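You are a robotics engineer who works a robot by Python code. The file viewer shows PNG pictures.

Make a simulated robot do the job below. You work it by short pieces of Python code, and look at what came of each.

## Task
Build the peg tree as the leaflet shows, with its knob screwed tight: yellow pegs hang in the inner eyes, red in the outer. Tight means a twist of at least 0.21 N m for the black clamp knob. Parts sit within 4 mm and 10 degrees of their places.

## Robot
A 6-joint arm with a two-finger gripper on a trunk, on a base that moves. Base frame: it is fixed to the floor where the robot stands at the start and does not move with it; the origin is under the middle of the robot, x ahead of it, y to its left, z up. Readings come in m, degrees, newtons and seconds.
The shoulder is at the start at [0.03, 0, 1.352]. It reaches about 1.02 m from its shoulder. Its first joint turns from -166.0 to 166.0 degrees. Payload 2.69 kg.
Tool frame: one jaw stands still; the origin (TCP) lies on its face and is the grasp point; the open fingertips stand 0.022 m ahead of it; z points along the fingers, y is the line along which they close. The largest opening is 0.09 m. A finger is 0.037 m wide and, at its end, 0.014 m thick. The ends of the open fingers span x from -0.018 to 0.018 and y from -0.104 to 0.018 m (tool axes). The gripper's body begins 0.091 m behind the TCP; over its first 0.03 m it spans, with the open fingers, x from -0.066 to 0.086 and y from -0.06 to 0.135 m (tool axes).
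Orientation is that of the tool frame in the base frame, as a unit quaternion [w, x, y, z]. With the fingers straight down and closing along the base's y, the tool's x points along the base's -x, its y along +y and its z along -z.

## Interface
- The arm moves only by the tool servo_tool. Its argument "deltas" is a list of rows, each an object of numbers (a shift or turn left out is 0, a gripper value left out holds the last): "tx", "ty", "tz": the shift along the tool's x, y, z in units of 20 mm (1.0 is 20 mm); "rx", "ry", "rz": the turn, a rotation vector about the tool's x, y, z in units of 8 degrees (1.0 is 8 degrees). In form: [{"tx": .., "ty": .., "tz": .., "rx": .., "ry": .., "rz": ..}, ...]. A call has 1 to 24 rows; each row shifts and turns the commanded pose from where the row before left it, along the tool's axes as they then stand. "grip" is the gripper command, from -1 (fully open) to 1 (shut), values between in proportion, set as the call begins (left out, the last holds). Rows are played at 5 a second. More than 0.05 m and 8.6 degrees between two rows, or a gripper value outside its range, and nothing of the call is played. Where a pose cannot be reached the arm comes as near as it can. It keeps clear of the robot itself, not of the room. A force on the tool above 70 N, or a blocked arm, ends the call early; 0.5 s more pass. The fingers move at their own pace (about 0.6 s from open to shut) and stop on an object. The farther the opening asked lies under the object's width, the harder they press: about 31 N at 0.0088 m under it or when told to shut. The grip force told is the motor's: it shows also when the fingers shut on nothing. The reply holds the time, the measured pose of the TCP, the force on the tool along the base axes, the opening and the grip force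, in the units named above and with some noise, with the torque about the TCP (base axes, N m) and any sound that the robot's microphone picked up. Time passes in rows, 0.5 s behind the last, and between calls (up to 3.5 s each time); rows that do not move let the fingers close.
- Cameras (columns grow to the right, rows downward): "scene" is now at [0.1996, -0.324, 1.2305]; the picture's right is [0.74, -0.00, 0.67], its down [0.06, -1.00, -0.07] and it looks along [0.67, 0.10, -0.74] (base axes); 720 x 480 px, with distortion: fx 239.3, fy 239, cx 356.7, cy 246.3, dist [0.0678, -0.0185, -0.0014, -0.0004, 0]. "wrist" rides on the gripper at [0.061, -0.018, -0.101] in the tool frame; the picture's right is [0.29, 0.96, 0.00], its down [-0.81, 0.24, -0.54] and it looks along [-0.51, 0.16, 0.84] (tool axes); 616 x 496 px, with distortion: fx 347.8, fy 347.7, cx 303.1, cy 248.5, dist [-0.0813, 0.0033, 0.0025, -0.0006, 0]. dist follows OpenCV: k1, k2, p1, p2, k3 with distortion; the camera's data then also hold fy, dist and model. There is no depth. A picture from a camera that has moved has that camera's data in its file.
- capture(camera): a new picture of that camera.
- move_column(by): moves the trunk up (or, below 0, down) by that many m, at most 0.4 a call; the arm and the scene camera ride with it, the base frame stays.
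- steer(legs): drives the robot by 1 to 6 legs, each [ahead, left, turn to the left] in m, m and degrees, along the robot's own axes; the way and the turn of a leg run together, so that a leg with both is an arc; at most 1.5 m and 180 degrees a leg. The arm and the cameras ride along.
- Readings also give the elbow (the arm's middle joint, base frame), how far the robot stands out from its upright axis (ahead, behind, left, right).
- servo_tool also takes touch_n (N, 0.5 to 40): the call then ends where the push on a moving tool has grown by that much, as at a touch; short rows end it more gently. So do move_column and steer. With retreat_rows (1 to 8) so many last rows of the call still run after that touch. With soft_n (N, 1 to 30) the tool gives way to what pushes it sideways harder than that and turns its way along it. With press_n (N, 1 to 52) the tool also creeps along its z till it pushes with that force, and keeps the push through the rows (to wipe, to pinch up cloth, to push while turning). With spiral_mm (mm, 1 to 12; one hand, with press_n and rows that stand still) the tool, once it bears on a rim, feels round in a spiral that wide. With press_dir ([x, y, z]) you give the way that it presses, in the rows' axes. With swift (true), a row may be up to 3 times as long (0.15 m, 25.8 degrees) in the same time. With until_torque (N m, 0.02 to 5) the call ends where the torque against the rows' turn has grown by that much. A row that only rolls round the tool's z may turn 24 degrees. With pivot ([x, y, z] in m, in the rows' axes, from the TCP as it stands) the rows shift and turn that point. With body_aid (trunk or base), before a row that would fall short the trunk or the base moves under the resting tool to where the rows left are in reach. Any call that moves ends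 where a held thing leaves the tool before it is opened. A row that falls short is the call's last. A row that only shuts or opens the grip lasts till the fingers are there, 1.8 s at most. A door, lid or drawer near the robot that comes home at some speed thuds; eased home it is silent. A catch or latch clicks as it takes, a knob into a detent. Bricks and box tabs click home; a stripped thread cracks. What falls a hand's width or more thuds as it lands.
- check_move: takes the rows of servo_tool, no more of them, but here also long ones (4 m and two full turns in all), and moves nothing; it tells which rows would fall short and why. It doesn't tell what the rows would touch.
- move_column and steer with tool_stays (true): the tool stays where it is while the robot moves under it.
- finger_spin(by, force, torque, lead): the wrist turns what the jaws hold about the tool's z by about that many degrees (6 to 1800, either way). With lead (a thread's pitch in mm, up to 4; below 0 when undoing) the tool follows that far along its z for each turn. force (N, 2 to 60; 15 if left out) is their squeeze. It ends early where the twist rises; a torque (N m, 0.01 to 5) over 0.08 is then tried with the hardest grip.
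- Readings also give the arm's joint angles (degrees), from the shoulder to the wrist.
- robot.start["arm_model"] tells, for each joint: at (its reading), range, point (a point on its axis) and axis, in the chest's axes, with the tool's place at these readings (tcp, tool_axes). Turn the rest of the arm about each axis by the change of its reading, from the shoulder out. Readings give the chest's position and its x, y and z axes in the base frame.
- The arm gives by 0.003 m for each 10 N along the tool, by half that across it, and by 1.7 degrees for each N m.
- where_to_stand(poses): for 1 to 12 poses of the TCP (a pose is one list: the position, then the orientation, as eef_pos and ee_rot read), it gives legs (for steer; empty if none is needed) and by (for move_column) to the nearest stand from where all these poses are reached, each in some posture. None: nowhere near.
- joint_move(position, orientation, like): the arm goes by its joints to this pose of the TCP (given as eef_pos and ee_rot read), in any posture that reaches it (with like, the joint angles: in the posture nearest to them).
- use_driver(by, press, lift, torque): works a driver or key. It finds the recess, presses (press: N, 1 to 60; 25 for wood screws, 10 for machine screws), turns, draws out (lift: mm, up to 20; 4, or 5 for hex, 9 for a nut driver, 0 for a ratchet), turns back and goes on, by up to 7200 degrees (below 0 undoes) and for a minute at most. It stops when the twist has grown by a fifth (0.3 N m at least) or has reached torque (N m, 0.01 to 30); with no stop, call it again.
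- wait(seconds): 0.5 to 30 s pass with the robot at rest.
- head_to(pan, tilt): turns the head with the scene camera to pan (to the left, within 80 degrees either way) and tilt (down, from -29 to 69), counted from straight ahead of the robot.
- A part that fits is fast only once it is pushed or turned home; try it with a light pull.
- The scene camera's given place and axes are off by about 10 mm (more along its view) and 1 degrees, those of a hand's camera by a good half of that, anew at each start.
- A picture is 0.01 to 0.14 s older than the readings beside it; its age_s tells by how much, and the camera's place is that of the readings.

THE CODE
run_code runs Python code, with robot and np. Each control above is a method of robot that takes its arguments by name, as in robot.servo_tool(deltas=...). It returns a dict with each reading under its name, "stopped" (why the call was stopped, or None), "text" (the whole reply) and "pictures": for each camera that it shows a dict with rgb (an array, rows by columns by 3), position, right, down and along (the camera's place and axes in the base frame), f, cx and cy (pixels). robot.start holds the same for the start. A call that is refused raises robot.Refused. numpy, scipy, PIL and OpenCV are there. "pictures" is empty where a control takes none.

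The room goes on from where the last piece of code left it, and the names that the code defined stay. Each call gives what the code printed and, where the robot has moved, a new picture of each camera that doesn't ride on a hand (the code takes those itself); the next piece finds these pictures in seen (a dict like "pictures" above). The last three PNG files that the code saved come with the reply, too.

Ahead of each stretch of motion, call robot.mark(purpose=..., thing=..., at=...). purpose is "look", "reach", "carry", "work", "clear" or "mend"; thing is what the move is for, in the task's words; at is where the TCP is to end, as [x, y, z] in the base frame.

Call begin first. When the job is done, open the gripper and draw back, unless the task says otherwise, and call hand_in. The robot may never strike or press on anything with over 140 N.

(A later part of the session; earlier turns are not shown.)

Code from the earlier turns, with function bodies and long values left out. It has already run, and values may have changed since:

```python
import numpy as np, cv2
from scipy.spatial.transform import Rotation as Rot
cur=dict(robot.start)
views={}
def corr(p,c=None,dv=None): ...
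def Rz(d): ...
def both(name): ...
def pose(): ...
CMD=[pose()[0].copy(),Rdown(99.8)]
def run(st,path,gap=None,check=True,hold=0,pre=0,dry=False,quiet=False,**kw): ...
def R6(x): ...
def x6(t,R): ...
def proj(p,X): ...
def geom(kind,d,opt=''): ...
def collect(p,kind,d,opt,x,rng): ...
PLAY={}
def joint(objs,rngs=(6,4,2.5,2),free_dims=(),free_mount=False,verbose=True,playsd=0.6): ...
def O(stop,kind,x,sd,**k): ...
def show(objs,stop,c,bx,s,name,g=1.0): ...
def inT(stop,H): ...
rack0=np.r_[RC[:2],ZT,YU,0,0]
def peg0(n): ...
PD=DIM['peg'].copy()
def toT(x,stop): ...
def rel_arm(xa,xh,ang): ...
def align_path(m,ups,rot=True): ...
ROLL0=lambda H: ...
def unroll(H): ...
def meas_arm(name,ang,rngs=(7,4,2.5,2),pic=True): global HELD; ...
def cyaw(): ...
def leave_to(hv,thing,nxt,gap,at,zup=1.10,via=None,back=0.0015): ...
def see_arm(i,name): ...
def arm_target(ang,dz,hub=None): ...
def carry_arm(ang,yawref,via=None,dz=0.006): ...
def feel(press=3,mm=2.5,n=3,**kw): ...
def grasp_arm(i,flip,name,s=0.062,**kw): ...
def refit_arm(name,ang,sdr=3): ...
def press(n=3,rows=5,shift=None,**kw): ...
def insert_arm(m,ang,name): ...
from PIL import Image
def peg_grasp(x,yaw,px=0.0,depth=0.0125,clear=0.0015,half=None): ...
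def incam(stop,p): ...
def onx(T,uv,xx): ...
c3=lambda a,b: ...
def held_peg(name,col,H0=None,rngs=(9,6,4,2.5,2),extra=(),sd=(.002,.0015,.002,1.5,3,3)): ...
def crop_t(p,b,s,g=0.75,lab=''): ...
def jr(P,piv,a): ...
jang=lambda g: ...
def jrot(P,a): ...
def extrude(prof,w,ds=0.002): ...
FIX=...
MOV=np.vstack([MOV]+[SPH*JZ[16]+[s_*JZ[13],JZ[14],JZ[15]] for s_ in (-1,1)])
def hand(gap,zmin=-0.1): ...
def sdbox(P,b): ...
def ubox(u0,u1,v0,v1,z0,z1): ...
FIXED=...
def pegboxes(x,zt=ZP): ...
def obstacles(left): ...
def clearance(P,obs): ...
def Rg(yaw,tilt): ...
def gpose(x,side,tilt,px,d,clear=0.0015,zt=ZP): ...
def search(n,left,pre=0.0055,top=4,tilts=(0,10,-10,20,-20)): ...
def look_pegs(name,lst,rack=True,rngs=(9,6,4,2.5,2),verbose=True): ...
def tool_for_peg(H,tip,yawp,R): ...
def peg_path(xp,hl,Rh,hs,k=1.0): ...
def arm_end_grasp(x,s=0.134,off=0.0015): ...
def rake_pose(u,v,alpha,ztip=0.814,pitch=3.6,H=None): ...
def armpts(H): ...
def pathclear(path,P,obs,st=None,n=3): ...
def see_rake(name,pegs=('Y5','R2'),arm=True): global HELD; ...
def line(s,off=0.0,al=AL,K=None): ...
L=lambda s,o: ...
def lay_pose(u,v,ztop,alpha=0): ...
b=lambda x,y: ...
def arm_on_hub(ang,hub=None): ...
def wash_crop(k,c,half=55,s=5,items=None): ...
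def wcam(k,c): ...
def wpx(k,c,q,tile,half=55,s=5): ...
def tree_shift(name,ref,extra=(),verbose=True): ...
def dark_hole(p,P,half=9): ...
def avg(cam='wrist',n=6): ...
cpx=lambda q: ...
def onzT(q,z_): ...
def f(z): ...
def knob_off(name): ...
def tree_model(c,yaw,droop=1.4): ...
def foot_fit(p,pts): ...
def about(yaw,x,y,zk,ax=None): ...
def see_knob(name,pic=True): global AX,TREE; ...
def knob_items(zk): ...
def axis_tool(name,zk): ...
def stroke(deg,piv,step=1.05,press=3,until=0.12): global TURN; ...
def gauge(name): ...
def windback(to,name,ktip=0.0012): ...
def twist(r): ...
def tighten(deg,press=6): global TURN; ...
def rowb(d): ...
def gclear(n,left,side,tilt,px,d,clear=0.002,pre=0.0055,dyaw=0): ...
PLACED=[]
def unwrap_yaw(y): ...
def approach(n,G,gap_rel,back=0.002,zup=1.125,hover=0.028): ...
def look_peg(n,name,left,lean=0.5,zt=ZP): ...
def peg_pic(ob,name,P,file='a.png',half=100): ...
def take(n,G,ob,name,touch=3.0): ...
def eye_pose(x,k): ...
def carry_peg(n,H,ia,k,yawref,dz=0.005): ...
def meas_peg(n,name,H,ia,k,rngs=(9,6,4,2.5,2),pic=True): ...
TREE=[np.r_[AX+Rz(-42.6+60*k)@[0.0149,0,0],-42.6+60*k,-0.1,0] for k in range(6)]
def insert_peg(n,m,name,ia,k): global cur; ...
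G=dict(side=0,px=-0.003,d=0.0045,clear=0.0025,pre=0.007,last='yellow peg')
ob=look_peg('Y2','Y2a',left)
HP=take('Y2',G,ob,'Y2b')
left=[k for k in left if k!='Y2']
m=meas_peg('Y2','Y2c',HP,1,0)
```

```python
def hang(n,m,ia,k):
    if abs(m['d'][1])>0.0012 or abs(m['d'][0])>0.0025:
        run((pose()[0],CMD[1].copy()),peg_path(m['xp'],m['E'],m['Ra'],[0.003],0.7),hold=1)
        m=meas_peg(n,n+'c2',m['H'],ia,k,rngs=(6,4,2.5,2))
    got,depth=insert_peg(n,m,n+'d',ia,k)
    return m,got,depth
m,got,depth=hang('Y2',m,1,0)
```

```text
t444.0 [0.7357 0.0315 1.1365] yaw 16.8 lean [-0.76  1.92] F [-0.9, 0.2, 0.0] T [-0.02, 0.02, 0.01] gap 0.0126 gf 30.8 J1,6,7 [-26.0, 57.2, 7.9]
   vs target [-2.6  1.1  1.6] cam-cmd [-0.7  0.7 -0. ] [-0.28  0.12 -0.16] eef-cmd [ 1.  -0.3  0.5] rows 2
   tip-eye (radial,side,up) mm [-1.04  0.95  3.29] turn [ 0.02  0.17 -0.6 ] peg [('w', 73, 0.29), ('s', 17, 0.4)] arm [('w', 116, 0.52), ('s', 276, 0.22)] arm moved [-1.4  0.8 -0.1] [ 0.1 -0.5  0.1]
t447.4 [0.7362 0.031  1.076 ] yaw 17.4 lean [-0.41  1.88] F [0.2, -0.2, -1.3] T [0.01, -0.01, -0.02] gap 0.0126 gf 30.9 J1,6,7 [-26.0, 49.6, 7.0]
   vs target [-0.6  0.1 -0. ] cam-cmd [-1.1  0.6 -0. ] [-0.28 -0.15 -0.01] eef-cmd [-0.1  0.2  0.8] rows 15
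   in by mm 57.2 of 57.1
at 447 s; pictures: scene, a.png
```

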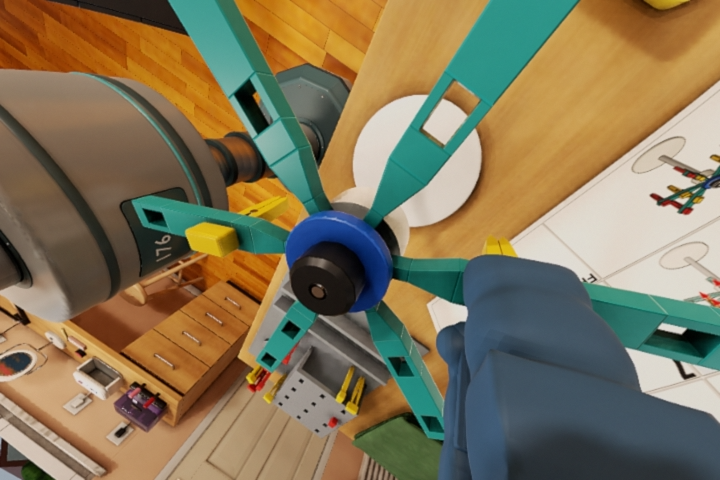

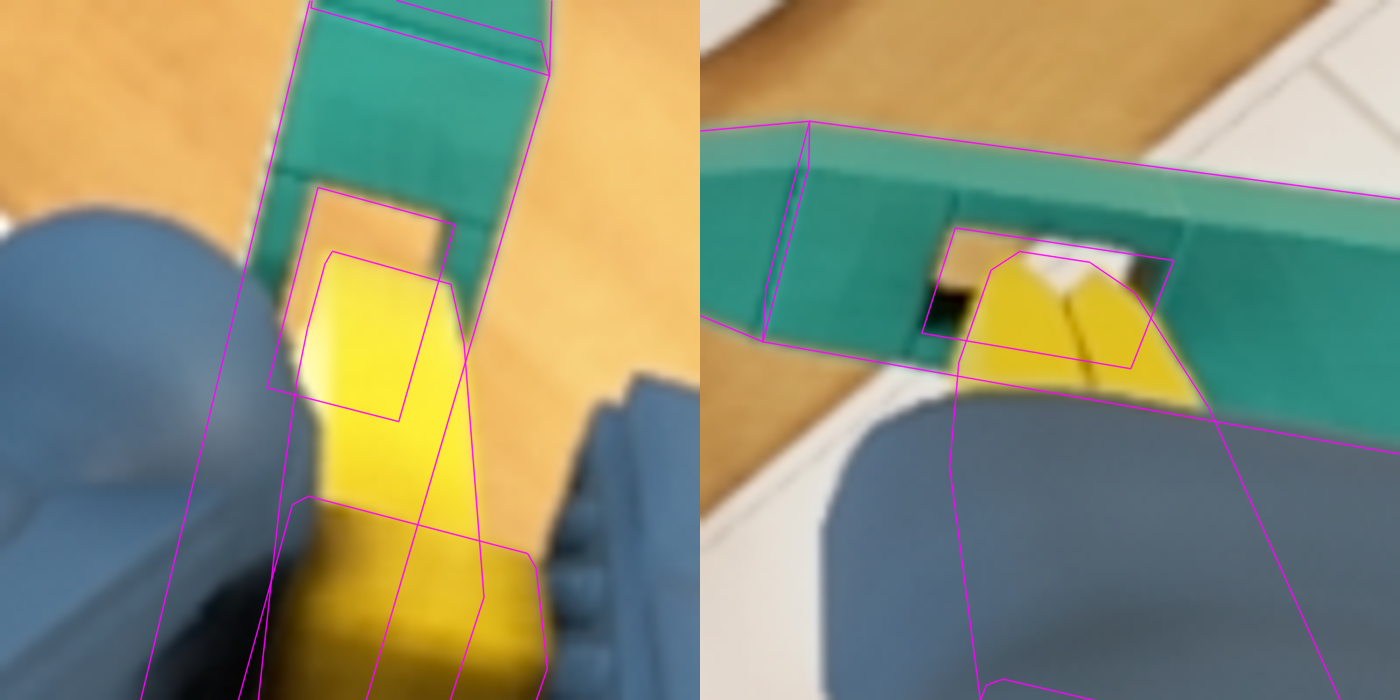

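```python
PLACED.append(('Y2',1,0))
for px in (-0.006,-0.008,-0.010,-0.012): print(px,gclear('Y3',left,0,0,px,0.0045,0.0025,0.007))
G=dict(side=0,px=-0.010,d=0.0045,clear=0.0025,pre=0.007,last='yellow peg')
approach('Y3',G,0.0136+0.007)
ob=look_peg('Y3','Y3a',left); peg_pic(ob,'Y3a',ob[0]['fit'][:3],half=140)
```

```text
-0.006 {'R4': 2.5}
-0.008 {'R4': 4.5}
-0.01 {'R4': 6.5}
-0.012 {'R4': 8.5}
t453.7 [ 0.5217 -0.6107  0.9169] yaw -56.6 lean [0.07 0.15] F [-0.5, 0.4, -0.9] T [0.0, 0.02, 0.03] gap 0.0206 gf 0.0 J1,6,7 [50.5, 22.5, 5.9]
   vs target [-0.1  0.1 -0.1] cam-cmd [-0.1  0.1 -0.1] [ 0.15 -0.07  0.23] eef-cmd [1.7 0.5 0.1] rows 24
   Y3 [-0.0481 -0.1638  0.8879] [-57.2  -0.1  -0. ] tool [-0.0083 -0.0092  0.029 ] [('w', 68, 0.21), ('s', 29, 0.46)]
   R4 [-0.0576 -0.1332  0.8874] [76.8 -0.2 -0.3] tool [-0.0363  0.0064  0.0294] [('w', 33, 0.31), ('s', 99, 0.13)]
   R5 [-0.0894 -0.1487  0.8874] [-27.6  -0.1   0. ] tool [-0.0487 -0.0267  0.0293] [('w', 50, 0.27), ('s', 44, 0.2)]
   Y4 [-0.0782 -0.0937  0.8868] [-16.5  -0.6   0.5] tool [-0.0784  0.0209  0.03  ] [('w', 25, 0.65), ('s', 37, 1.91)]
   rack [-0.0002 -0.0002  0.877 ] [79.9 -0.2 -0. ] tool [-0.0862  0.1424  0.0401] [('w', 288, 0.22)]
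at 454 s; pictures: scene, a.png
```

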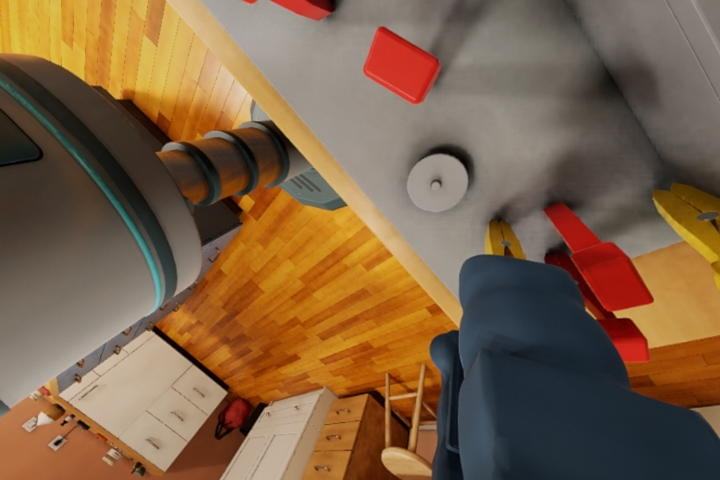

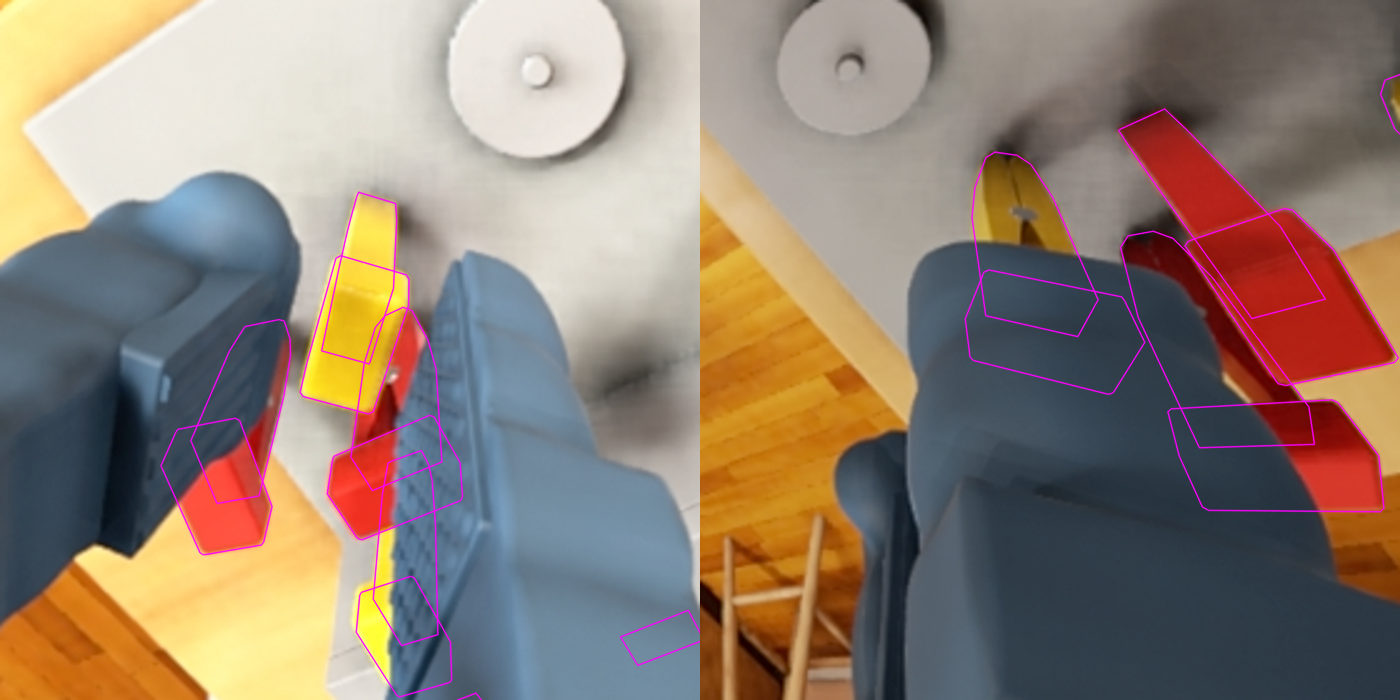

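```python
def hang(n,m,ia,k):
    if abs(m['d'][1])>0.0010 or abs(m['d'][0])>0.0022:
        P=peg_path(m['xp'],m['E']+m['Ra']@(m['d']*[0.3,0.3,0]),m['Ra'],[0.003],0.7)
        run((pose()[0],CMD[1].copy()),P,hold=1)
        m=meas_peg(n,n+'c2',m['H'],ia,k,rngs=(6,4,2.5,2))
    got,depth=insert_peg(n,m,n+'d',ia,k)
    return m,got,depth
HP=take('Y3',G,ob,'Y3b'); assert HP is not None
left=[k for k in left if k!='Y3']
r=carry_peg('Y3',HP,3,0,-42)
m=meas_peg('Y3','Y3c',HP,3,0)
```

```text
t455.4 [ 0.5205 -0.6079  0.89  ] yaw -57.4 lean [-0.06  0.26] F [0.8, 0.3, 0.4] T [0.03, -0.02, -0.01] gap 0.0206 gf 0.1 J1,6,7 [50.5, 19.7, 6.5]
   vs target [-0.1  1.5  0.1] cam-cmd [-0.2  1.6  0.1] [ 0.33  0.03 -0.05] eef-cmd [ 1.7 -0.  -0.3] rows 6
t456.1 [ 0.5206 -0.6073  0.8903] yaw -57.4 lean [-0.12  0.31] F [-0.3, 0.3, 0.0] T [0.0, 0.01, 0.01] gap 0.013 gf 31.0 J1,6,7 [50.5, 19.8, 6.6]
    ['mean force: [-0.01, 0.01, 0.34]']
   head in tool [-0.0111 -0.0064  0.0012] tip [-0.0133 -0.0056  0.0801] lean [ 1.59 -0.56] yaw 1.66 [('w', 93, 0.72), ('s', 19, 0.26)]
t461.7 [0.6058 0.0684 1.1354] yaw -44.3 lean [-1.73  0.55] F [0.0, 0.8, -0.6] T [0.04, 0.03, -0.02] gap 0.013 gf 30.9 J1,6,7 [-36.7, 51.2, 79.7]
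   vs target [ 1.1  0.7 -1.4] cam-cmd [ 1.1  0.7 -1.4] [-0.16  0.21 -0.  ] eef-cmd [ 0.4 -0.8 -1.1] rows 23
   tip-eye (radial,side,up) mm [1.41 1.04 3.4 ] turn [ 0.4  -2.    0.39] peg [('w', 93, 0.73), ('s', 23, 0.92)] arm [('w', 209, 0.26), ('s', 261, 0.31)] arm moved [0.2 1.7 0.9] [ 0.1 -0.1  0. ]
at 462 s; pictures: scene, b.png, a.png
```

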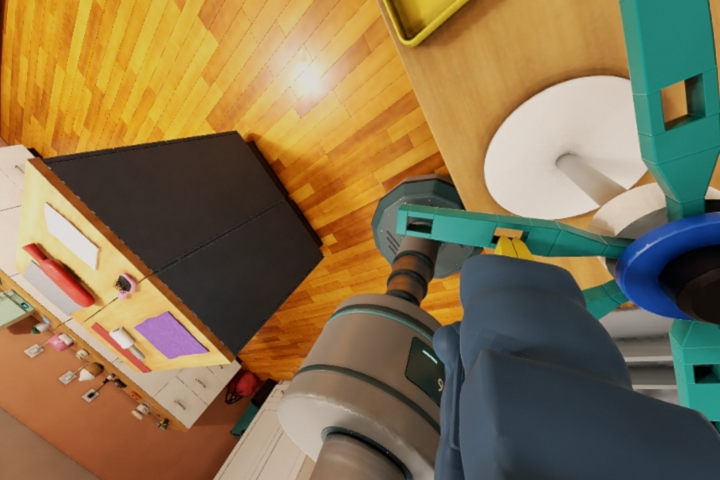

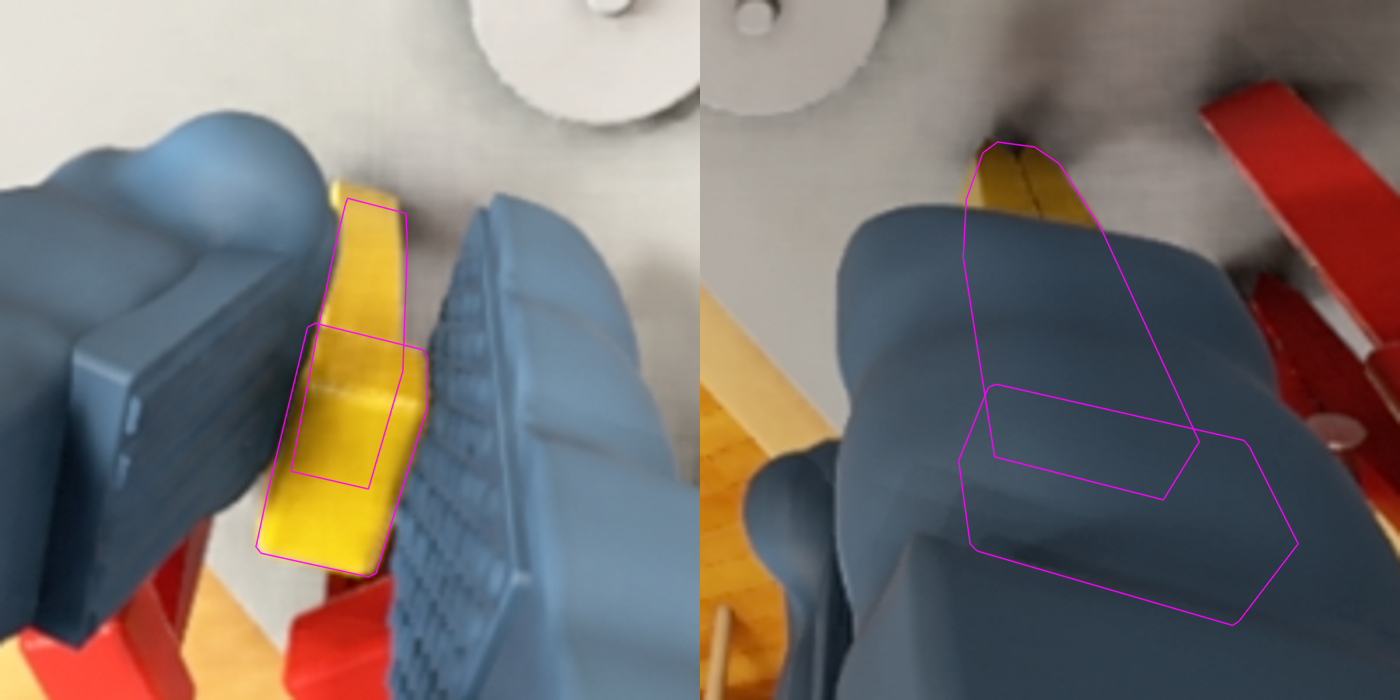

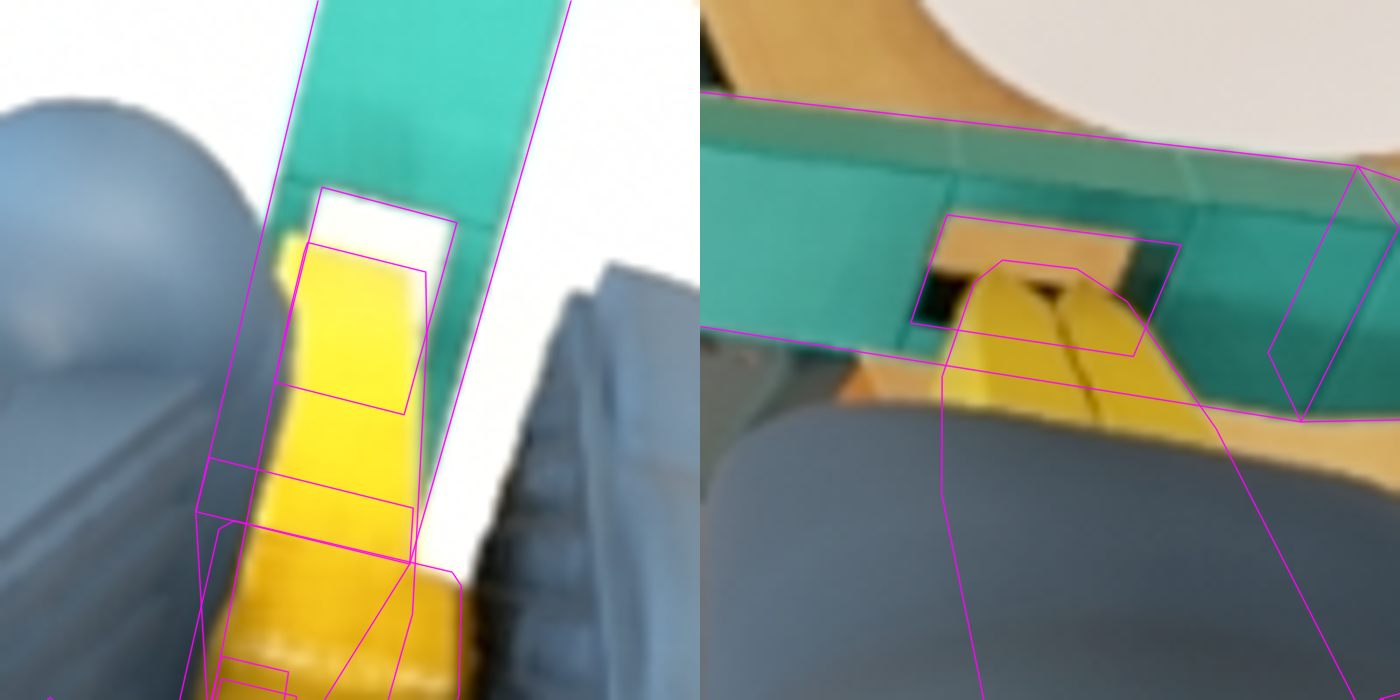

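```python
_MK={}
def finger_mask(p,gap,R,t,key):
    if key not in _MK:
        P=hand(gap,-0.075); X=P@R.T+t; X=X[((X-p['position'])@p['along'])>0.02]; uv=proj(p,X); h,w_=p['rgb'].shape[:2]; m=np.zeros((h,w_),np.uint8)
        ok=(np.abs(uv)<1500).all(1); rad=p['f']*0.0016/np.linalg.norm(X-p['position'],axis=1)
        for q,r_ in zip(uv[ok],rad[ok]): cv2.circle(m,(int(round(q[0])),int(round(q[1]))),int(round(r_)),1,-1)
        _MK[key]=cv2.erode(cv2.morphologyEx(m,cv2.MORPH_CLOSE,np.ones((5,5),np.uint8)),np.ones((3,3),np.uint8))
    return _MK[key]
if 'collect0' not in globals(): collect0=collect
MASKS={}
def collect(p,kind,d,opt,x,rng):
    r=collect0(p,kind,d,opt,x,rng); m=MASKS.get(id(p['rgb']))
    if r is None or m is None: return r
    q=np.round(r[4]).astype(int); q[:,0]=np.clip(q[:,0],0,m.shape[1]-1); q[:,1]=np.clip(q[:,1],0,m.shape[0]-1); g=m[q[:,1],q[:,0]]==0
    return [a[g] for a in r] if g.sum()>4 else None
if 'both0' not in globals(): both0=both
def both(name):
    w,s=both0(name); v=views[name]; gp=round(cur['finger_gap'],4)
    MASKS[id(v['rgb'])]=finger_mask(corr(v),gp,v['R'],v['tcp'],('w',gp))
    return w,s
m=meas_peg('Y3','Y3c',(HP[0],np.diag([-1.,1,-1])@Rot.from_euler('x',0).as_matrix()),3,0)
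m=meas_peg('Y3','Y3c',m['H'],3,0); print(m['H'][0],np.degrees(m['H'][1][:2,2]))
a=views['Y3c']['rgb'].copy(); mk=MASKS[id(views['Y3c']['rgb'])]; e_=cv2.morphologyEx(mk,cv2.MORPH_GRADIENT,np.ones((2,2),np.uint8))>0; a[e_]=(255,0,0); Image.fromarray(a[100:330,170:400]).resize((920,920)).save('b.png')
```

```text
tip-eye (radial,side,up) mm [1.2  1.76 2.82] turn [ 1.35 -2.06 -1.62] peg [('w', 33, 0.37), ('s', 22, 1.01)] arm [('w', 205, 0.23), ('s', 261, 0.3)] arm moved [0.2 1.7 1.1] [ 0.1 -0.1  0. ]
   tip-eye (radial,side,up) mm [1.22 1.85 2.72] turn [ 1.41 -2.17 -1.5 ] peg [('w', 34, 0.27), ('s', 22, 0.85)] arm [('w', 205, 0.21), ('s', 260, 0.32)] arm moved [0.2 1.7 1.1] [ 0.1 -0.1  0. ]
[-0.0116 -0.0063  0.0009] [-0.5176  0.6375]
at 462 s; pictures: a.png, b.png
```

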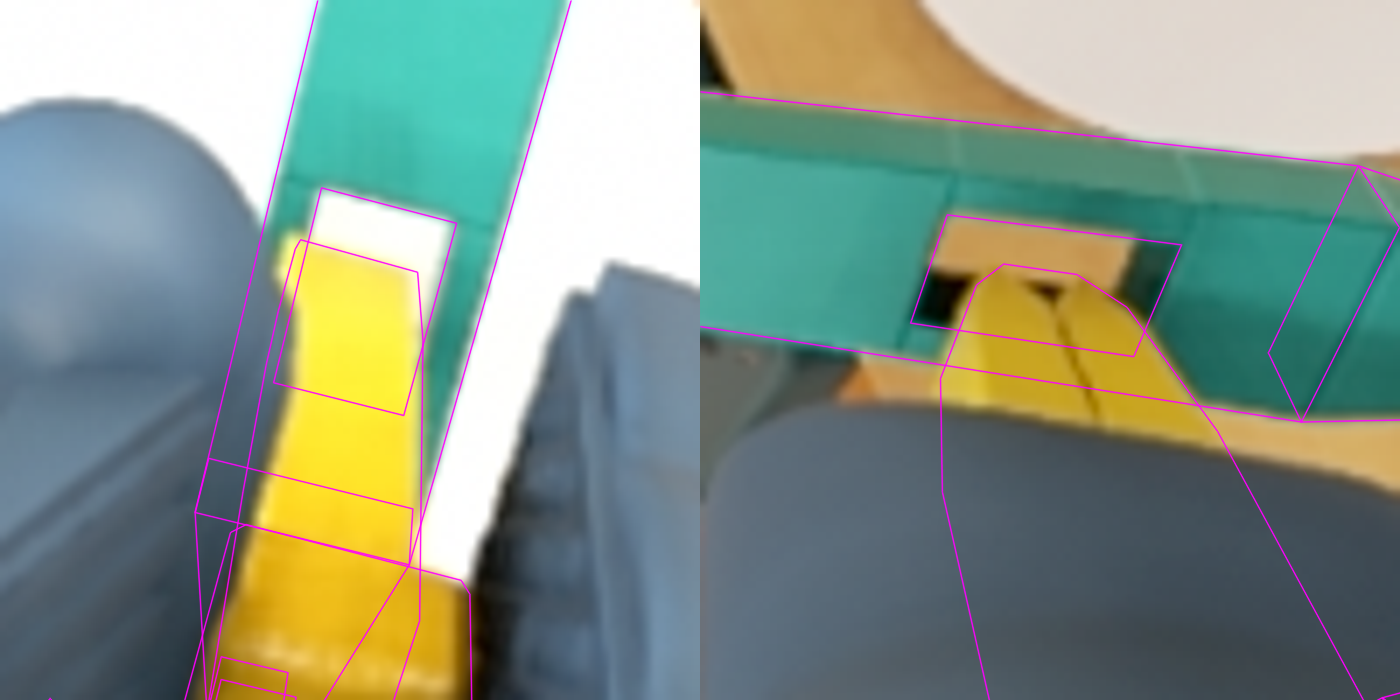

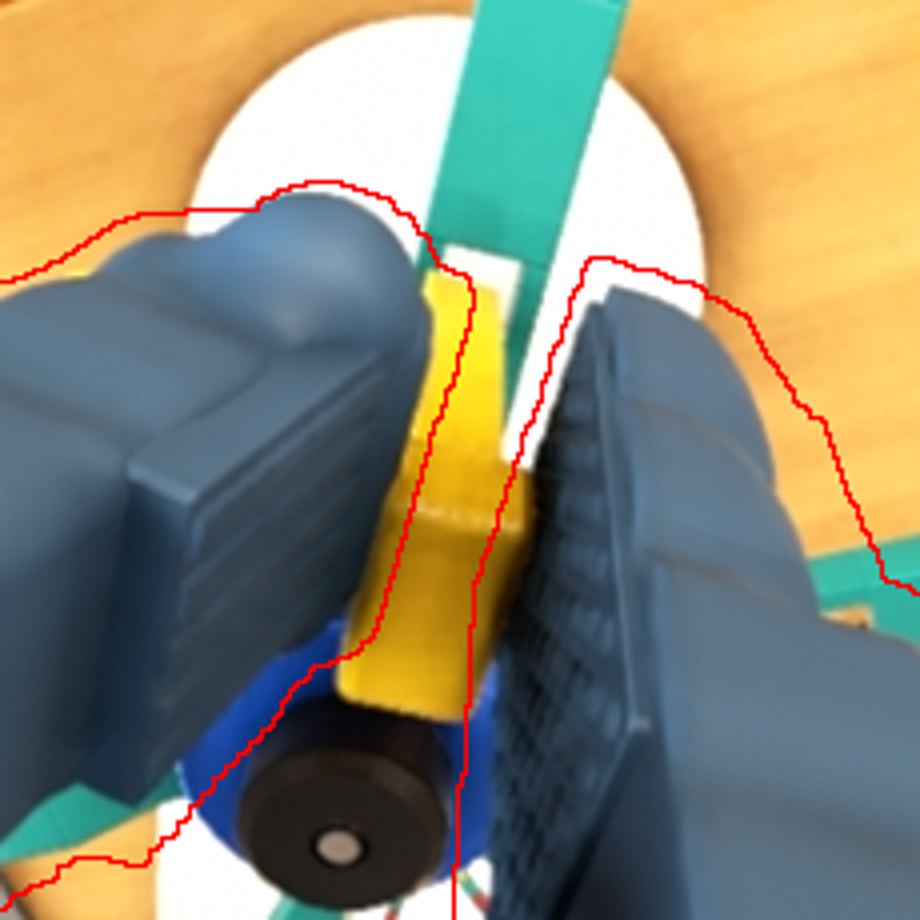

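```python
def jaw_mask(v,gap):
    p=corr(v); key=('j',gap)
    if key not in _MK:
        P=jrot(MOV,jang(gap)); P=P[P[:,2]>-0.06]; uv=proj(p,P@v['R'].T+v['tcp']); m=np.zeros(v['rgb'].shape[:2],np.uint8)
        for q in uv: cv2.circle(m,(int(round(q[0])),int(round(q[1]))),4,1,-1)
        _MK[key]=m
    a=cv2.GaussianBlur(v['rgb'],(0,0),0.7).astype(int); c=((a[...,2]>a[...,0]-8)&(a[...,2]>=a[...,1]-6)&(a.min(2)<200)).astype(np.uint8)
    return cv2.dilate(c&_MK[key],cv2.getStructuringElement(cv2.MORPH_ELLIPSE,(7,7)))
def both(name):
    w,s=both0(name); v=views[name]; MASKS[id(v['rgb'])]=jaw_mask(v,round(cur['finger_gap'],4)); return w,s
def tie(H):
    """the head's faces lie on the pads: no turn about the peg's axis"""
    z=H[1][:,2]; x=H[1][:,0]; ax=np.array([np.round(x[0]),np.round(x[1]),0.0]); ax-=z*(ax@z); ax/=np.linalg.norm(ax); return H[0].copy(),np.c_[ax,np.cross(z,ax),z]
def meas_peg(n,name,H,ia,k,rngs=(9,6,4,2.5,2),pic=True):
    both(name)
    ob=[O(name,'peg',inT(name,tie(H)),(.0005,.0005,.0006,0.3,2.0,2.0),opt=n[0].lower())]+[O(name,'arm',TREE[(ia+j)%6],[.003,.003,.0015,0.7,0.3,0.3]) for j in (0,1,-1,3)]
    joint(ob,rngs=rngs,verbose=False); PLAY['last']=PLAY[name]
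    xp,xa=ob[0]['fit'],ob[1]['fit']; E=eye_pose(xa,k); Ra=Rz(xa[3]); Rp=R6(xp); tip=xp[:3]+Rp@[0,0,-PD[3]]; d=Ra.T@(tip-E)
    rv=Rot.from_matrix(Ra.T@Rp@(Rz(180) if Rp[:,0]@Ra[:,0]<0 else np.eye(3))).as_rotvec(); Hn=toT(xp,name)
    print('   tip-eye (radial,side,up) mm',(d*1000).round(2),'turn',np.degrees(rv).round(2),'peg',ob[0]['q'],'arm',ob[1]['q'],'arm moved',((xa[:3]-TREE[ia][:3])*1000).round(1),(xa[3:]-TREE[ia][3:]).round(1),'head',Hn[0],np.degrees(Hn[1][:2,2]).round(1))
    if pic: peg_pic(ob,name,E+[0,0,0.012],'a.png',50)
    return dict(xp=xp,E=E,Ra=Ra,d=d,H=Hn,ob=ob)
H0=(np.array([-0.0112,-0.0061,0.002]),Rot.from_euler('x',1.6,degrees=True).as_matrix()@np.diag([-1.,1,-1])); print(np.degrees(H0[1][:2,2]))
m=meas_peg('Y3','Y3c',H0,3,0,rngs=(5,3,2,2))
```

```text
[0.     1.5998]
   tip-eye (radial,side,up) mm [1.25 1.74 2.39] turn [ 1.04 -2.35 -1.74] peg [('w', 62, 0.53), ('s', 22, 0.72)] arm [('w', 207, 0.22), ('s', 261, 0.31)] arm moved [0.2 1.7 1.1] [ 0.1 -0.1  0. ] head [-0.0119 -0.0067  0.0013] [-0.7  0.3]
at 462 s; pictures: a.png
```

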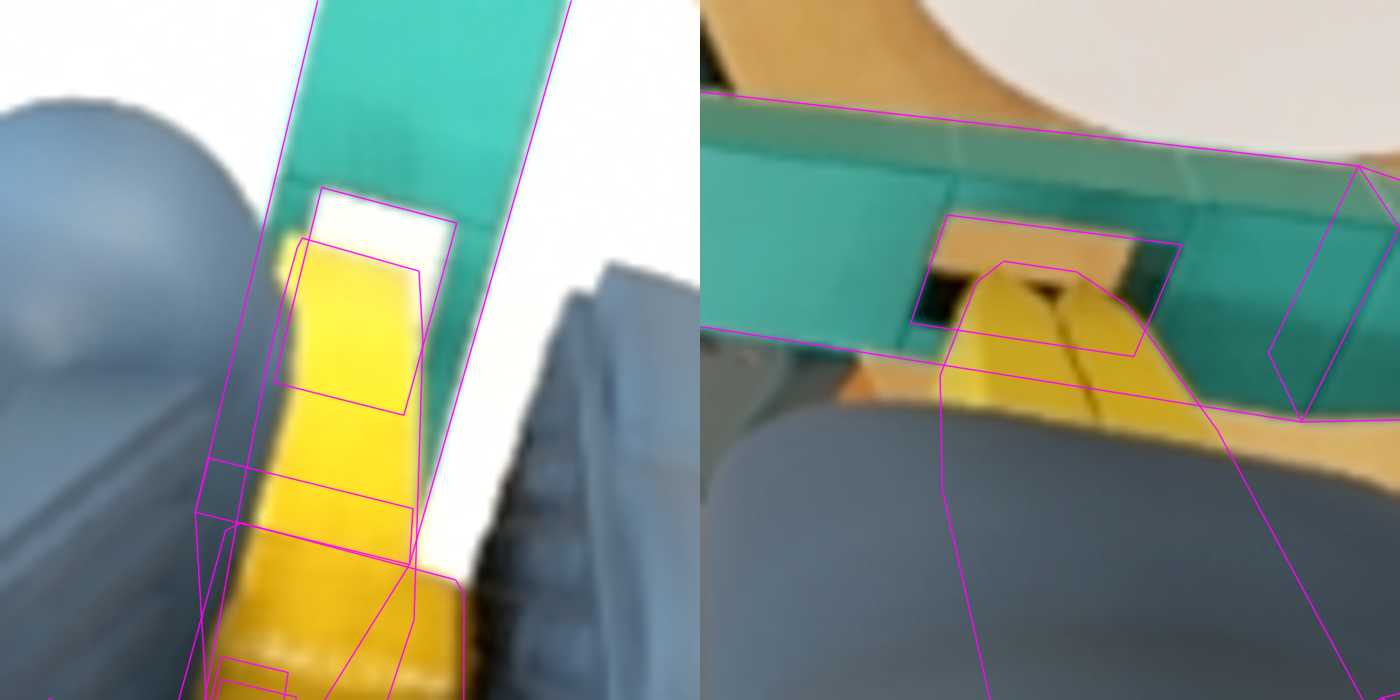

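```python
def nudge(H,dx=0,dy=0): return H[0].copy(),Rot.from_rotvec([-dy/PD[3],dx/PD[3],0]).as_matrix()@H[1]
def meas_fixed(n,name,H,ia,k,rngs=(7,4,2.5,2)):
    both(name)
    ob=[O(name,'peg',inT(name,H),(1e-5,1e-5,1e-5,0.01,0.01,0.01),opt=n[0].lower())]+[O(name,'arm',TREE[(ia+j)%6],[.003,.003,.0015,0.7,0.3,0.3]) for j in (0,1,-1,3)]
    joint(ob,rngs=rngs,verbose=False); PLAY['last']=PLAY[name]
    xp,xa=ob[0]['fit'],ob[1]['fit']; E=eye_pose(xa,k); Ra=Rz(xa[3]); d=Ra.T@(xp[:3]+R6(xp)@[0,0,-PD[3]]-E); print('   tip-eye mm',(d*1000).round(2),ob[1]['q'])
    peg_pic(ob,name,E+[0,0,0.012],'a.png',50); return dict(xp=xp,E=E,Ra=Ra,d=d,H=H,ob=ob)
Hn=nudge(m['H'],0,-0.0006); print(Hn[0]+Hn[1]@[0,0,-PD[3]],m['H'][0]+m['H'][1]@[0,0,-PD[3]])
m=meas_fixed('Y3','Y3c',Hn,3,0)
run((pose()[0],CMD[1].copy()),peg_path(m['xp'],m['E']+m['Ra']@(m['d']*[0.3,0.3,0]),m['Ra'],[0.0035],0.8),hold=1)
m=meas_fixed('Y3','Y3c2',Hn,3,0)
```

```text
[-0.0109 -0.0077  0.0803] [-0.0109 -0.0071  0.0803]
   tip-eye mm [1.25 2.32 2.28] [('w', 208, 0.22), ('s', 262, 0.33)]
t462.6 [0.6022 0.0679 1.136 ] yaw -42.8 lean [0.77 0.15] F [0.6, 0.2, -0.6] T [0.0, 0.02, 0.02] gap 0.013 gf 30.5 J1,6,7 [-37.8, 49.1, 80.8]
   vs target [-1.9 -1.6 -0.4] cam-cmd [-1.1 -1.1 -1.4] [-0.12 -0.16  0.02] eef-cmd [ 1.  -1.5 -2.1] rows 2
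   tip-eye mm [-0.2   0.64  2.95] [('w', 201, 0.25), ('s', 246, 0.3)]
at 463 s; pictures: scene, a.png
```

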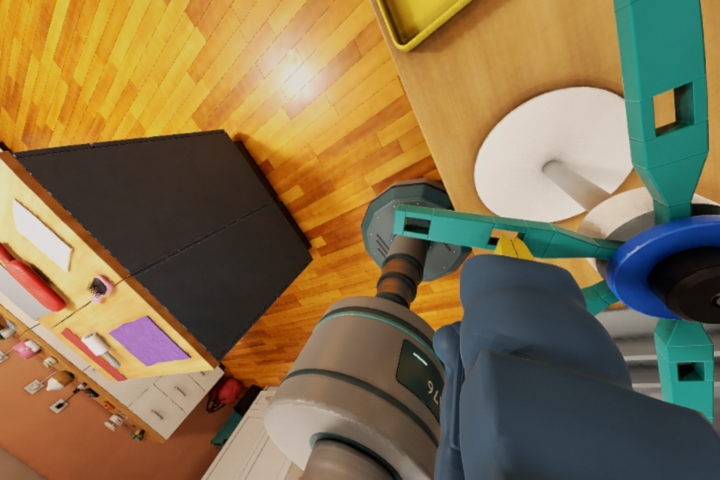

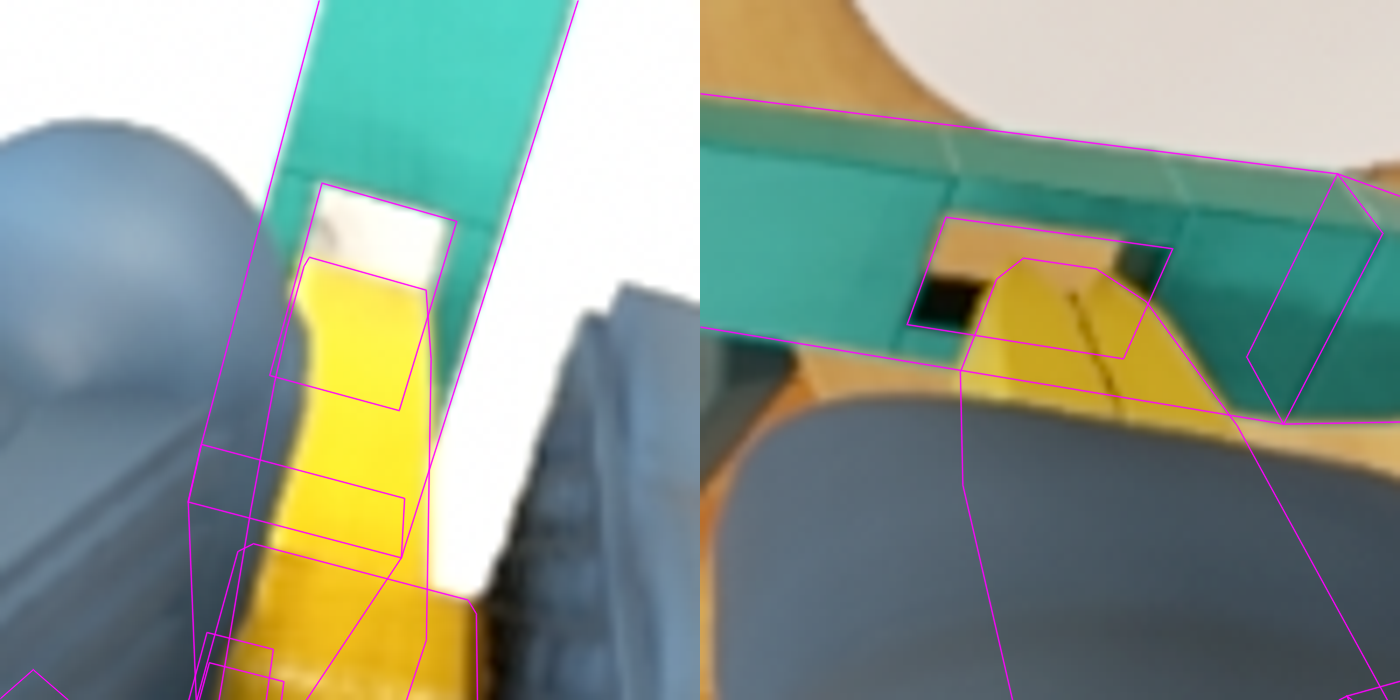

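```python
got,depth=insert_peg('Y3',m,'Y3d',3,0)
```

```text
t466.7 [0.6032 0.0708 1.0781] yaw -42.8 lean [0.68 0.14] F [0.6, -0.1, -0.2] T [-0.02, -0.01, 0.01] gap 0.013 gf 31.4 J1,6,7 [-37.9, 41.3, 81.1]
   vs target [0.9 2.1 1.4] cam-cmd [0.1 1.3 0.3] [-0.03  0.11 -0.15] eef-cmd [0.8 0.1 0.2] rows 15
   in by mm 54.9 of 56.3
at 467 s; pictures: scene
```

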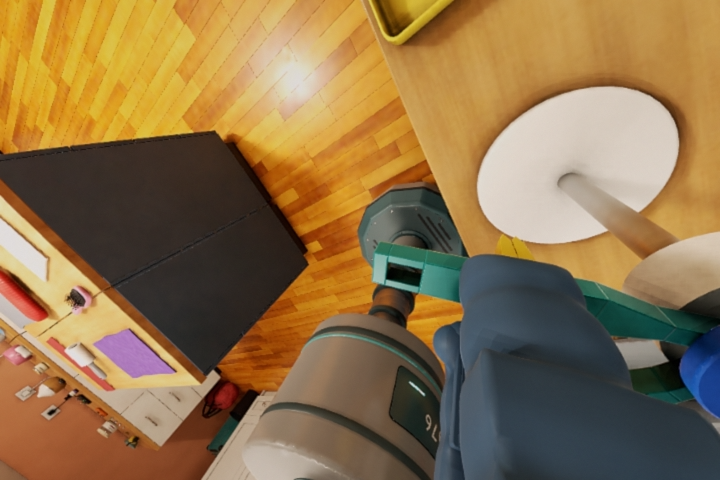

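```python
PLACED.append(('Y3',3,0))
for dy in (0,3,6):
    for px in (-0.010,-0.011,-0.012): print(dy,px,gclear('Y4',left,0,0,px,0.004,0.002,0.006,dy))
G=dict(side=0,px=-0.011,d=0.004,clear=0.002,pre=0.007,dyaw=4,last='yellow peg')
approach('Y4',G,0.0136+0.007,hover=0.027)
ob=look_peg('Y4','Y4a',left,lean=1.5); show(ob,'Y4a','w',(130,60,430,360),3.5,'a.png',0.8); show(ob,'Y4a','s',(340,120,640,420),3.5,'b.png',0.8);
```

```text
0 -0.01 {'plate': -0.8, 'wallf': -0.8, 'R4': 2.8, 'R5': 6.9}
0 -0.011 {'plate': 0.1, 'wallf': 0.1, 'R4': 1.8, 'R5': 5.9}
0 -0.012 {'plate': 1.1, 'wallf': 1.1, 'R4': 0.8, 'R5': 5.0}
3 -0.01 {'plate': 0.2, 'wallf': 0.2, 'R4': 2.2, 'R5': 8.3}
3 -0.011 {'plate': 0.6, 'wallf': 0.6, 'R4': 1.2, 'R5': 7.3}
3 -0.012 {'plate': 1.6, 'wallf': 1.6, 'R4': 0.2, 'R5': 6.3}
6 -0.01 {'plate': -0.8, 'wallf': -0.8, 'R4': 1.0}
6 -0.011 {'plate': 0.2, 'wallf': 0.2, 'R4': -0.0, 'R5': 8.7}
6 -0.012 {'plate': 0.5, 'wallf': 0.5, 'R4': -1.0, 'R5': 7.7}
t474.5 [ 0.5731 -0.6543  0.9174] yaw -12.1 lean [0.15 0.2 ] F [-0.2, 0.0, -0.6] T [0.01, -0.01, -0.01] gap 0.0209 gf 0.1 J1,6,7 [49.3, 30.3, -37.9]
   vs target [ 0.7 -2.1  0.9] cam-cmd [ 0.7 -2.1  0.9] [ 0.2  -0.15 -0.13] eef-cmd [ 2.5 -2.2  0.4] rows 25
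   Y4 [-0.0767 -0.0968  0.8891] [-18.6  -3.7   0.3] tool [-0.0081 -0.0069  0.0282] [('w', 76, 0.4), ('s', 33, 0.4)]
   R4 [-0.0585 -0.1327  0.888 ] [76.4 -0.  -0.2] tool [0.0285 0.0102 0.0294] [('w', 78, 0.28), ('s', 62, 0.21)]
   R5 [-0.0902 -0.1483  0.888 ] [-26.9  -0.1   0.1] tool [ 0.043  -0.0221  0.0292] [('w', 76, 0.15), ('s', 63, 0.33)]
   R3 [ 0.057  -0.1452  0.8871] [98.7  0.2  0.1] tool [0.0449 0.1252 0.0307] [('w', 88, 0.18)]
   rack [-0.0008 -0.0005  0.8783] [79.7 -0.   0. ] tool [-0.1016  0.0723  0.0395] [('w', 328, 0.2), ('s', 68, 0.57)]
at 474 s; pictures: scene, a.png, b.png
```

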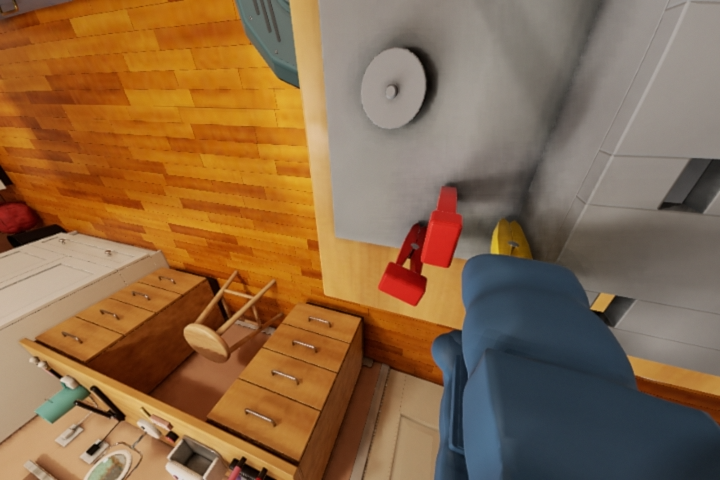

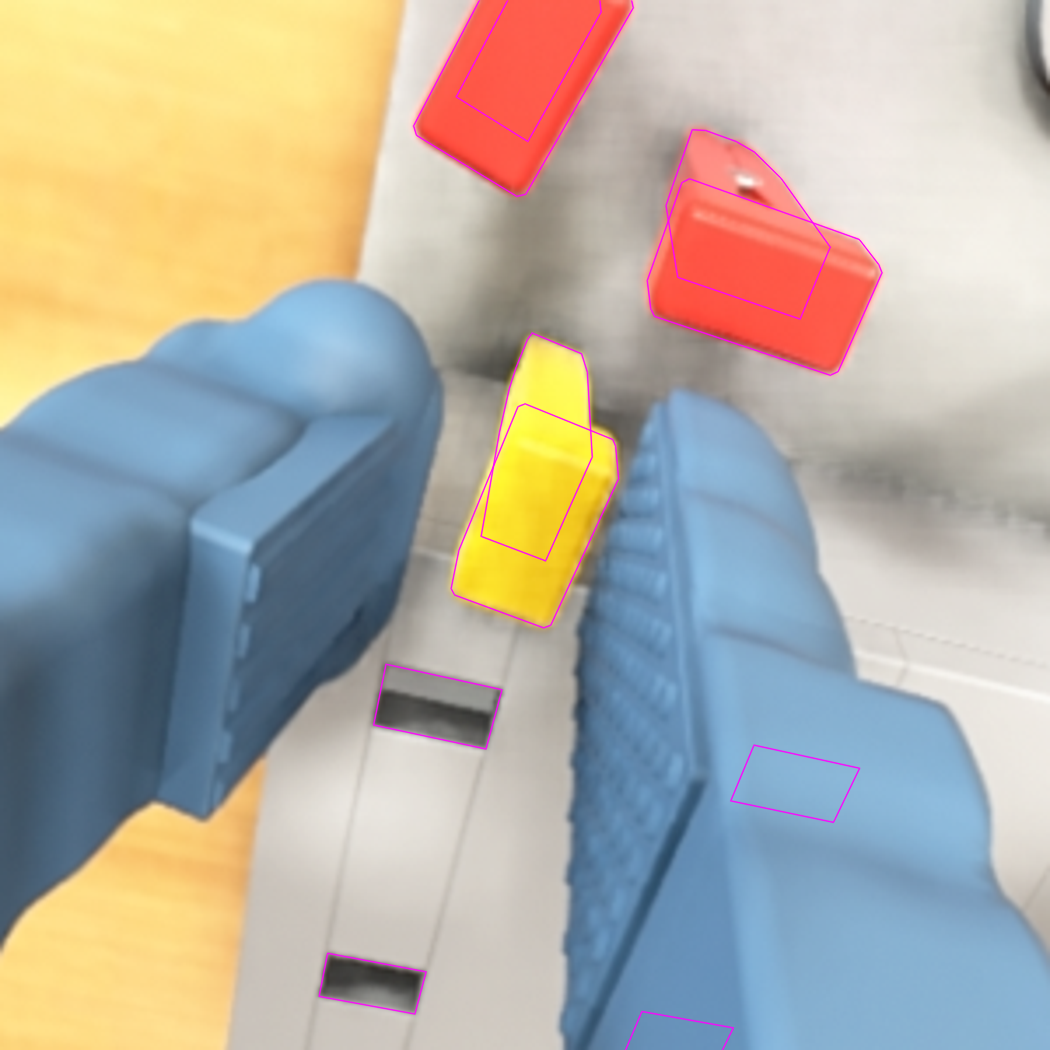

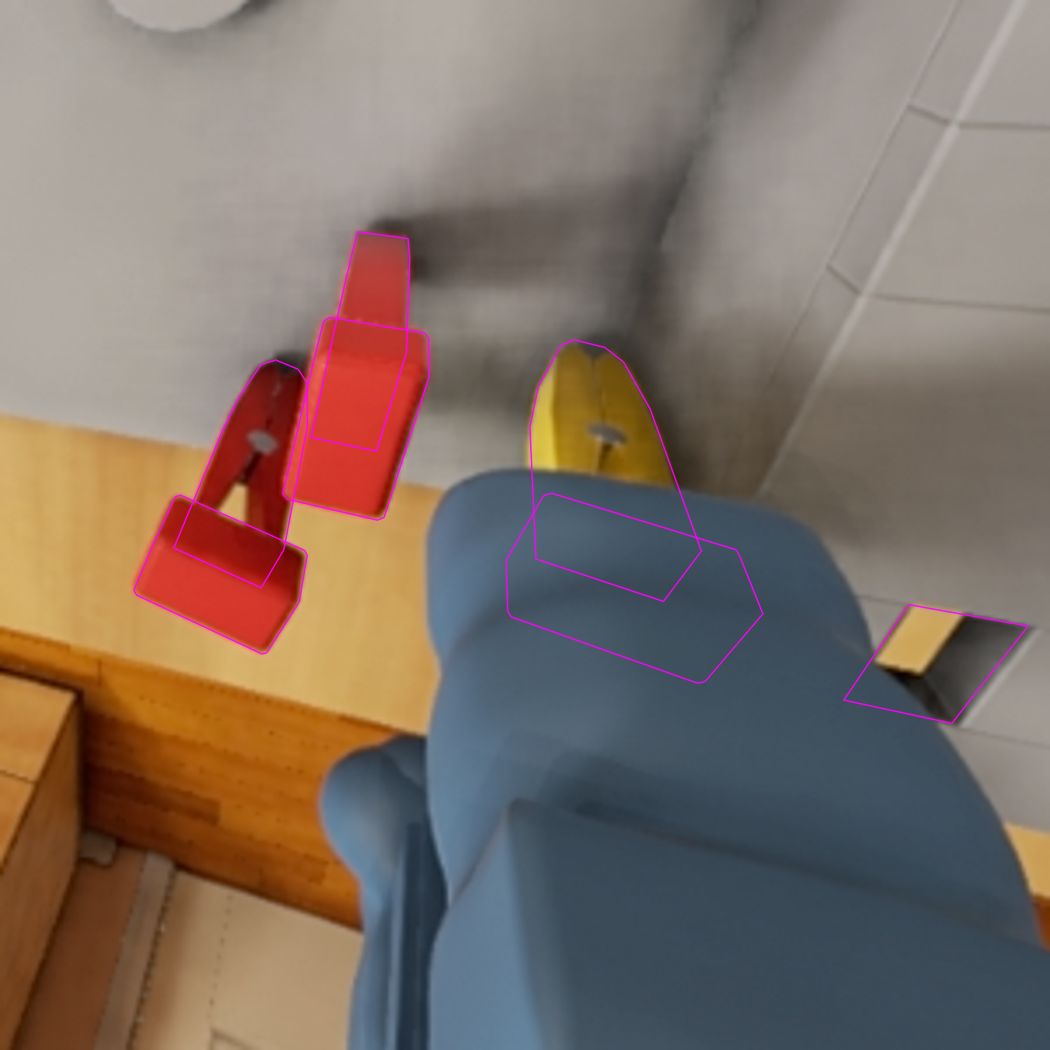

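```python
import inspect
print({k:[np.round(q,4).tolist() if np.ndim(q)==1 else 'R' for q in b] for k,b in FIXED.items()})
for o in ob: print(o['name'],o['fit'].round(4))
print(rack0)
print(FIX.shape,FIX.min(0),FIX.max(0))
m_=FIX[FIX[:,2]>0.005]; print(m_.min(0),m_.max(0))
peg_pic(ob,'Y4a',ob[0]['fit'][:3],'a.png',130)
```

```text
{'plate': [[0.6883, -0.604, 0.8722], 'R', [0.106, 0.085, 0.0052]], 'wallf': [[0.6083, -0.5898, 0.8388], 'R', [0.106, 0.0038, 0.0387]], 'wallb': [[0.7683, -0.6183, 0.8388], 'R', [0.106, 0.0038, 0.0387]], 'rail1': [[0.6645, -0.3961, 0.8192], 'R', [0.0045, 0.15, 0.0192]], 'rail2': [[0.6754, -0.3351, 0.8192], 'R', [0.0045, 0.15, 0.0192]]}
Y4 [  0.5796  -0.6626   0.8891 -18.6437  -3.6929   0.3281]
R4 [ 0.5474 -0.6383  0.888  76.3806 -0.0219 -0.1762]
R5 [  0.5264  -0.6668   0.888  -26.855   -0.0643   0.0689]
R3 [ 0.5554 -0.5224  0.8871 98.72    0.2213  0.0901]
rack [ 0.6877 -0.6047  0.8783 79.6745 -0.0075  0.0076]
[ 0.6883 -0.604   0.8771 79.8838  0.      0.    ]
(2360, 3) [-0.0185  0.0005 -0.091 ] [0.0185 0.025  0.022 ]
[-0.0185  0.0005  0.006 ] [0.0185 0.016  0.022 ]
at 474 s; pictures: a.png
```

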